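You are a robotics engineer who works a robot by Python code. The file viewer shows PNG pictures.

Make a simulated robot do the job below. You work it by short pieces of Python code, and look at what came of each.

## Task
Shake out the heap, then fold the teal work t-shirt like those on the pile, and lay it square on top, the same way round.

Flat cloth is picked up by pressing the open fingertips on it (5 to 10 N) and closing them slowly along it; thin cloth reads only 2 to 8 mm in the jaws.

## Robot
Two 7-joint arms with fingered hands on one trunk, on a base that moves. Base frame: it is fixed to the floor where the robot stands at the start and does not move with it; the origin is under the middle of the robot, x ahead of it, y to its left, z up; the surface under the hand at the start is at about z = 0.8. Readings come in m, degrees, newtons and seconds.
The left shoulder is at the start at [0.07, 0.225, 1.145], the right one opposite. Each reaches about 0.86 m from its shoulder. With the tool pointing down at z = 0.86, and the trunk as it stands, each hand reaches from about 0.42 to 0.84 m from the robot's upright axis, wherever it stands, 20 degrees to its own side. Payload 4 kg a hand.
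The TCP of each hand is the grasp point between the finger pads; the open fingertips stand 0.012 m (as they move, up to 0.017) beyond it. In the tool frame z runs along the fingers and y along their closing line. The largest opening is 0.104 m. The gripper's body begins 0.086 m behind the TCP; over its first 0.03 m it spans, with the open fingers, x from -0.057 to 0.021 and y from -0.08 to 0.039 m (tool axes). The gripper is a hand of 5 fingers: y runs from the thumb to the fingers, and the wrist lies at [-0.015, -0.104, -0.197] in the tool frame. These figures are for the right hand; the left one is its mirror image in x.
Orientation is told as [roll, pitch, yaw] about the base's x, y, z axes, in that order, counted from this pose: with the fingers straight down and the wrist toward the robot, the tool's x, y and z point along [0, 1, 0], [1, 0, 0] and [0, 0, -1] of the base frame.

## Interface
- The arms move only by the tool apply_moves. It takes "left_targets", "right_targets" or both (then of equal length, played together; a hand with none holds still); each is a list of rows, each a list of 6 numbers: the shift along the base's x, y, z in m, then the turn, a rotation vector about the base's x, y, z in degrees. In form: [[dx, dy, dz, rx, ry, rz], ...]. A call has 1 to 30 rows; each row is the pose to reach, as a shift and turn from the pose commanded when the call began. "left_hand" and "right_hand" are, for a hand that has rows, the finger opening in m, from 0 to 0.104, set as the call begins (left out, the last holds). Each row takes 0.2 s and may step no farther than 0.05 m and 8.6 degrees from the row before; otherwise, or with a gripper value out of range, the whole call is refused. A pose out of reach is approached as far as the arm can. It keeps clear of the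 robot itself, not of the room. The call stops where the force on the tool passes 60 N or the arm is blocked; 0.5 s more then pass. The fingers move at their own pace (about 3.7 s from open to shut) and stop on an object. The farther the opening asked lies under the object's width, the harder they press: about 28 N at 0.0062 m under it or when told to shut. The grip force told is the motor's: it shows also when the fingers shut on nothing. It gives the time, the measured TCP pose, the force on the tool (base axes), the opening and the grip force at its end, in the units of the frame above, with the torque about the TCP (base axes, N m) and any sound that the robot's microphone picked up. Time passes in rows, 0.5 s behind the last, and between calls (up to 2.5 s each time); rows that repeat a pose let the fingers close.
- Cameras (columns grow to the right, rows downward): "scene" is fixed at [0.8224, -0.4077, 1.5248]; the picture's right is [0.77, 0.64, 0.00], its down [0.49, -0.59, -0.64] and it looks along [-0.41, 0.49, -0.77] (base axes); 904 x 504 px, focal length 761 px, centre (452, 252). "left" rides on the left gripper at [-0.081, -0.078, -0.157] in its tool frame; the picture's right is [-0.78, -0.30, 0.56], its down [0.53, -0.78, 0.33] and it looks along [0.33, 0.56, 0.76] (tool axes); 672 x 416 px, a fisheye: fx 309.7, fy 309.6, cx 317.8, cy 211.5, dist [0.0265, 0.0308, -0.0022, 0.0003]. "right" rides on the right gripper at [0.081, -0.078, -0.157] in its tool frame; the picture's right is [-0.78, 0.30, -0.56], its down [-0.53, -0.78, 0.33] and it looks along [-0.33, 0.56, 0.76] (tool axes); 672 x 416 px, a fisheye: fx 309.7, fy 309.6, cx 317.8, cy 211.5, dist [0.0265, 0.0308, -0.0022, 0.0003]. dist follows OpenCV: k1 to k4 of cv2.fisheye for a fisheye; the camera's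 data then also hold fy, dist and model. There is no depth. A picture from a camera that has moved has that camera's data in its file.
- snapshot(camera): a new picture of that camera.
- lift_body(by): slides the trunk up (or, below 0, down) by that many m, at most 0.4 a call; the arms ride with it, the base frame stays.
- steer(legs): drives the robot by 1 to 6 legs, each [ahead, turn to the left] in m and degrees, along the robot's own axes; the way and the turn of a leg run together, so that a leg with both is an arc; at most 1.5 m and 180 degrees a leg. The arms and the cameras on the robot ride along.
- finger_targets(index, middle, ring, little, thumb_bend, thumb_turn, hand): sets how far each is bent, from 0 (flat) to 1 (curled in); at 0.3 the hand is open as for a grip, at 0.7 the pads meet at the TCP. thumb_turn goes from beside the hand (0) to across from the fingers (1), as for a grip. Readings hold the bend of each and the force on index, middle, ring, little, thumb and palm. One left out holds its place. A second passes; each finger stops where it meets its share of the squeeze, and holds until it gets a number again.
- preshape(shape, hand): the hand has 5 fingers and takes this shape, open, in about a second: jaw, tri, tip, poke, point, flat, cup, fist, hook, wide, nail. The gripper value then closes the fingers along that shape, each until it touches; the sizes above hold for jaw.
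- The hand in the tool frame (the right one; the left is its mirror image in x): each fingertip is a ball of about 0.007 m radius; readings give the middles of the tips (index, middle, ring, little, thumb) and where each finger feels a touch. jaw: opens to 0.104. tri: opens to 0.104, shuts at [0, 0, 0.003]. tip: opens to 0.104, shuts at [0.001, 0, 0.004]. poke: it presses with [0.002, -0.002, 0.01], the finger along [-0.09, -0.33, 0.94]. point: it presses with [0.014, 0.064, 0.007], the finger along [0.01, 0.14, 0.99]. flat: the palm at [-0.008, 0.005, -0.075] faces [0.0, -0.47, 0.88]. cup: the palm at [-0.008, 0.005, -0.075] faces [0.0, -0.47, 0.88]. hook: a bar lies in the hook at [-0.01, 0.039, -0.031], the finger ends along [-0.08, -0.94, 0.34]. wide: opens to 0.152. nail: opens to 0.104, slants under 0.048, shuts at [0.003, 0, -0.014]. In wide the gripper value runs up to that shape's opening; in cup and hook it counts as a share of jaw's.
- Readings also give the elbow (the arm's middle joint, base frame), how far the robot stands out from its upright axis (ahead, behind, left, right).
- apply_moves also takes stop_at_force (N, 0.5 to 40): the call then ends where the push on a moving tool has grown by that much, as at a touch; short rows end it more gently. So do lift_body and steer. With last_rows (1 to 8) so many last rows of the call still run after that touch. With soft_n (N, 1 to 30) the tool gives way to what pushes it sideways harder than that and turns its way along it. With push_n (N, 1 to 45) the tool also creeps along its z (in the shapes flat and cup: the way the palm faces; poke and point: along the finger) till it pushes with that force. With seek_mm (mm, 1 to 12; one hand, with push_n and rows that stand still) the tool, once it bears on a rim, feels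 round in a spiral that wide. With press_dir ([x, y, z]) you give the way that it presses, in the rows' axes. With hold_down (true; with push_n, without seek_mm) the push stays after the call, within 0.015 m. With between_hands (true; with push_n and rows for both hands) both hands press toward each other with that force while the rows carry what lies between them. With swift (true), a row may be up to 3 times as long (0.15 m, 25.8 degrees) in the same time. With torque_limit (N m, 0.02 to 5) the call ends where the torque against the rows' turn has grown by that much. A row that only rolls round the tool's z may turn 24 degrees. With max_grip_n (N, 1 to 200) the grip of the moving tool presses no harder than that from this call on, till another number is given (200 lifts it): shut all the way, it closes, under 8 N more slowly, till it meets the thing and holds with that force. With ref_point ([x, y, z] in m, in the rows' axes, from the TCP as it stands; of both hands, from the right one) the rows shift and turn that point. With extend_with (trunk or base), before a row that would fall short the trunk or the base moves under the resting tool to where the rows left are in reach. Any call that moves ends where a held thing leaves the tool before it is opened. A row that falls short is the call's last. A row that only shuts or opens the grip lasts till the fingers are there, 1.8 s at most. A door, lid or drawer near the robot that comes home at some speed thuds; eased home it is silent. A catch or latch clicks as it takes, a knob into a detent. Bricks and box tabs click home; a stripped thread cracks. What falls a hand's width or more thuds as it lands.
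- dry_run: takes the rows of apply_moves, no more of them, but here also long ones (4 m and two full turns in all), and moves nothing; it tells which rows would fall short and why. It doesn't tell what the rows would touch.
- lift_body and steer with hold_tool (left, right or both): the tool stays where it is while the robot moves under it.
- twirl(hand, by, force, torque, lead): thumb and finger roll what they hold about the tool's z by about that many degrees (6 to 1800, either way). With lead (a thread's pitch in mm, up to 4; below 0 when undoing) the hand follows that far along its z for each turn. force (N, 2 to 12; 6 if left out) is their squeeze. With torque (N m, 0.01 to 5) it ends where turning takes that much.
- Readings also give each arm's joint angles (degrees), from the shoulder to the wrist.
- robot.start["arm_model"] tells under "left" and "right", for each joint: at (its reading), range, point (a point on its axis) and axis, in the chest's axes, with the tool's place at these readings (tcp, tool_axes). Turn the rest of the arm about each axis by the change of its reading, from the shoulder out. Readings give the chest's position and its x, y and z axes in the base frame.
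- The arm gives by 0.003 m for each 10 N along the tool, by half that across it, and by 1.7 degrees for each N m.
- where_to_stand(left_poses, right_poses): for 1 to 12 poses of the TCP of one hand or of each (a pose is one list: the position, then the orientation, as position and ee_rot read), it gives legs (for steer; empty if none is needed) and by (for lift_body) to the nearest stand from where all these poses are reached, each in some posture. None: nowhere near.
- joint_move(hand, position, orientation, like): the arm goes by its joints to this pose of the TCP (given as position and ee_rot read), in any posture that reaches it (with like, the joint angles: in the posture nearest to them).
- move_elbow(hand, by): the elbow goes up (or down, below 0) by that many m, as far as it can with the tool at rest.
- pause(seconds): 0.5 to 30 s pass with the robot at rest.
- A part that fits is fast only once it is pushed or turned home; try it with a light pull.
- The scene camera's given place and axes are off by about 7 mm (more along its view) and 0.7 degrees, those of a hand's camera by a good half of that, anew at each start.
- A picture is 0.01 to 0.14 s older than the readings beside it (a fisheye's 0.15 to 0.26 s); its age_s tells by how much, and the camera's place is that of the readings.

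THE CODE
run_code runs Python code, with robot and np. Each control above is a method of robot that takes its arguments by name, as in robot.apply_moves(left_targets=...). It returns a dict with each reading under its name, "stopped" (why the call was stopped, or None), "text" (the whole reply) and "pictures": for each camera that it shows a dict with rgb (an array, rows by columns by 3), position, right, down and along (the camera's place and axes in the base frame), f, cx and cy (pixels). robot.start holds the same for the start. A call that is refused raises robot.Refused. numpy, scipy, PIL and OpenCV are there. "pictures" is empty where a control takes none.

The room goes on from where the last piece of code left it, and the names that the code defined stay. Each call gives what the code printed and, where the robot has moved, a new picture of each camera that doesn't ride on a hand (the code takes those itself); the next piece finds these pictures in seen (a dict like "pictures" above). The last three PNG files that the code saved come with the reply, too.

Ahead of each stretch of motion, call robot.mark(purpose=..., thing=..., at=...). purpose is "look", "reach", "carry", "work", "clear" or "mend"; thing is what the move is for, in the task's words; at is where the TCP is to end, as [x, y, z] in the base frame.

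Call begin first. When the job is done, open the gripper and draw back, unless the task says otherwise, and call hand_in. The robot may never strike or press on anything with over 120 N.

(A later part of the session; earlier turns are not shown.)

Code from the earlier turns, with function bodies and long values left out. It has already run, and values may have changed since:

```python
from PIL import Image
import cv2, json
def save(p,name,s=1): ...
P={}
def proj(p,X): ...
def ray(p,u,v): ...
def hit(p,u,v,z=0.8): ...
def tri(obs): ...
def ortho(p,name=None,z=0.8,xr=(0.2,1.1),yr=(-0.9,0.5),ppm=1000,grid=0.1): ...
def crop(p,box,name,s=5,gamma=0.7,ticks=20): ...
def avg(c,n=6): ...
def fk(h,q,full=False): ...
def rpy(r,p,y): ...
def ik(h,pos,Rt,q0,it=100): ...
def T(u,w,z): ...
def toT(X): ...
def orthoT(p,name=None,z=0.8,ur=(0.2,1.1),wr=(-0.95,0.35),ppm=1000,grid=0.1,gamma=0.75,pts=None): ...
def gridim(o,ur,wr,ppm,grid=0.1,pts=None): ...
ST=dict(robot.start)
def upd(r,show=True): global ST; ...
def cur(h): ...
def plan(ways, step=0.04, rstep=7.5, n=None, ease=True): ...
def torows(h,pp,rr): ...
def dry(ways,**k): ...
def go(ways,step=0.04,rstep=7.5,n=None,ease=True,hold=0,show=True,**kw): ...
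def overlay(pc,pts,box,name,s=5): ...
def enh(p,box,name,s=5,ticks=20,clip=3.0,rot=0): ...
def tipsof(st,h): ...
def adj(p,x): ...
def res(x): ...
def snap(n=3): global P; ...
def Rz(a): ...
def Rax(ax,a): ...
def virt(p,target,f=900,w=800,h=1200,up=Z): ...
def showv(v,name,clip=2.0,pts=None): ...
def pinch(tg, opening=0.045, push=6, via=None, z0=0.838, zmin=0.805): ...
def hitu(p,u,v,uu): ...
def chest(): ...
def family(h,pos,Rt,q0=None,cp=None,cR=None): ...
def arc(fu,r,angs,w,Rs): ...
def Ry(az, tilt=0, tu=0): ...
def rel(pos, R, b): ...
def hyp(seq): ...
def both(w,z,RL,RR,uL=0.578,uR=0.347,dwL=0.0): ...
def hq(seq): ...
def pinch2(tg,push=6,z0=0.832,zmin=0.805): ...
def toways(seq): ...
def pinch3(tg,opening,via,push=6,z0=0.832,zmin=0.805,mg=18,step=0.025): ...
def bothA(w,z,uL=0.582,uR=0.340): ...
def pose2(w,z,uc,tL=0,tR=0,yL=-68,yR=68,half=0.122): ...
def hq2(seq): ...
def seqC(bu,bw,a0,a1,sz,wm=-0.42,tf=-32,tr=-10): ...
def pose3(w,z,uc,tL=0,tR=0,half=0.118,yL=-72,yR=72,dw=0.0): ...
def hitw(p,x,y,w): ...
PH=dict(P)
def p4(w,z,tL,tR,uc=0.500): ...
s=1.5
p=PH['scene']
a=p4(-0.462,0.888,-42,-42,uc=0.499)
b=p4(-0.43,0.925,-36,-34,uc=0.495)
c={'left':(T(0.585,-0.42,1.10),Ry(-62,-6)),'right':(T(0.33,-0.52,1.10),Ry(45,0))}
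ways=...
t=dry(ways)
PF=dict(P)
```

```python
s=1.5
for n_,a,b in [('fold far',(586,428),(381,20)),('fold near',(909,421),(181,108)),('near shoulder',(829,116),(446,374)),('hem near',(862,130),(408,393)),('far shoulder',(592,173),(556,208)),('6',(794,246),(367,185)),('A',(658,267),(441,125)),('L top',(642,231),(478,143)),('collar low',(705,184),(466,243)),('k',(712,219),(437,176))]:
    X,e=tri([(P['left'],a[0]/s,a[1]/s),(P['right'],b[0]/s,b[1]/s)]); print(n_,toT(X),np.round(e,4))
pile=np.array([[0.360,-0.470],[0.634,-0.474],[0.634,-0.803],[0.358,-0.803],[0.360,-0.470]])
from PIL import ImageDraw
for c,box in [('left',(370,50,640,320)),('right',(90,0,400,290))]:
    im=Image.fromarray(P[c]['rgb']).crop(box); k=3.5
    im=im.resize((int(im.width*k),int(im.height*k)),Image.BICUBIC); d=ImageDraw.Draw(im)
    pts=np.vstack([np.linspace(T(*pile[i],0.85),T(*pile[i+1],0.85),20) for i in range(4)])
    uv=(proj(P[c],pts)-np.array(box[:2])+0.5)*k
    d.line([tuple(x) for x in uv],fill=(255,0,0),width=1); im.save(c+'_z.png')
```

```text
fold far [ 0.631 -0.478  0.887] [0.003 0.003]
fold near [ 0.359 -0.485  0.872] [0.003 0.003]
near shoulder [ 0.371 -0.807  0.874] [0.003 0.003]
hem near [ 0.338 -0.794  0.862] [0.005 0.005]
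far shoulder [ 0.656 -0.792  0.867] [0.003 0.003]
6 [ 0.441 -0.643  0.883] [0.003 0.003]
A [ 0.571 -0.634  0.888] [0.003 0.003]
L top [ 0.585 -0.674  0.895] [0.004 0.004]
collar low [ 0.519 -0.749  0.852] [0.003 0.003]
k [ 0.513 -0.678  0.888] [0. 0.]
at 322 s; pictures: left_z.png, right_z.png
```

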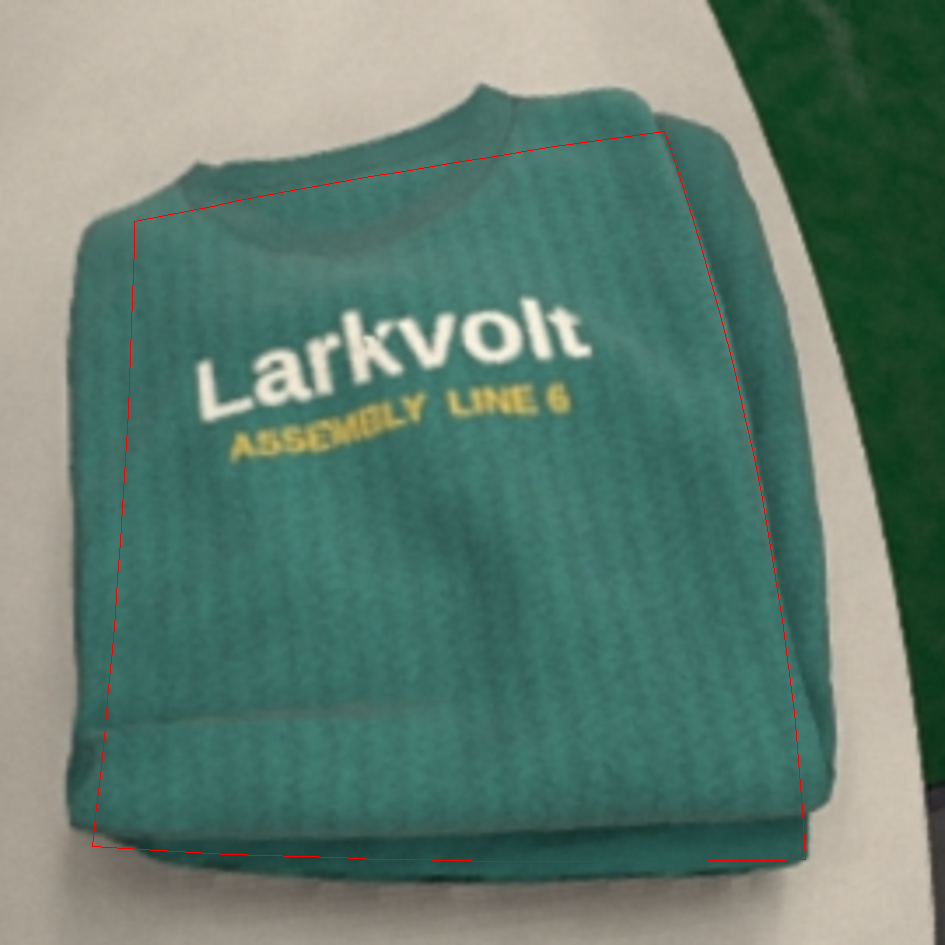

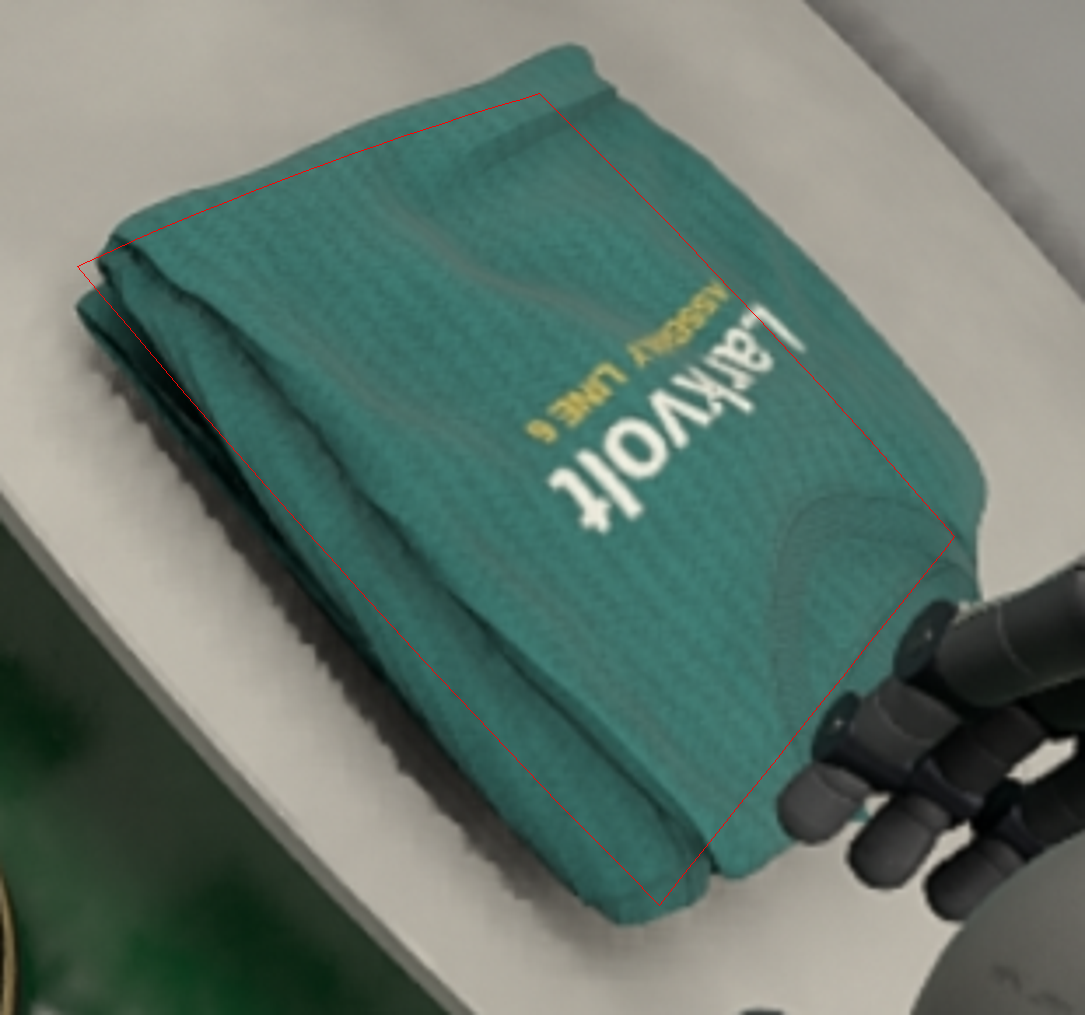

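```python
snap(3)
for c in ('left','right'):
    d=np.abs(cv2.GaussianBlur(P[c]['rgb'].astype(np.float32),(0,0),1.5)-cv2.GaussianBlur(PF[c]['rgb'].astype(np.float32),(0,0),1.5)).max(2)
    print(c,'max change',d.max().round(1),'px over 15:',int((d>15).sum()))
print('pile near fold corner now',toT(hit(P['left'],900/1.5,443/1.5,0.845)),'before',toT(hit(PH['left'],822/1.5,210/1.5,0.845)))
print('hands',toT(cur('left')[0]),toT(cur('right')[0]),ST['left_grip_width'],ST['right_grip_width'])
save(P['left'],'l.png',1.5)
```

```text
left max change 8.4 px over 15: 0
right max change 7.5 px over 15: 0
pile near fold corner now [ 0.358 -0.47   0.845] before [ 0.358 -0.469  0.845]
hands [ 0.585 -0.44   1.12 ] [ 0.27  -0.781  1.04 ] 0.034 0.0327
at 322 s; pictures: l.png
```

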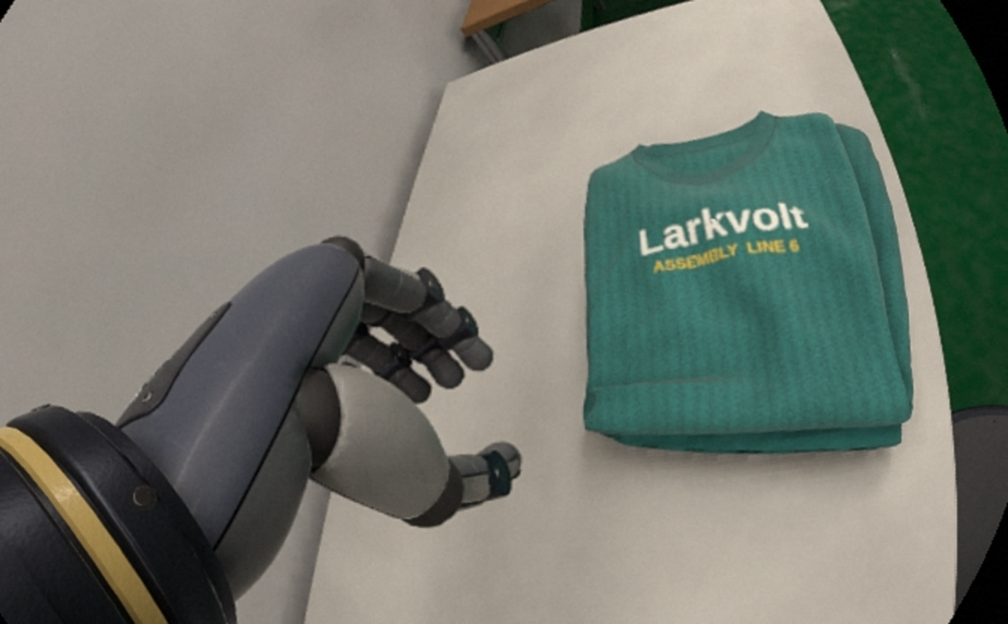

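Request:
hand_in()

```text
Handed in.
```

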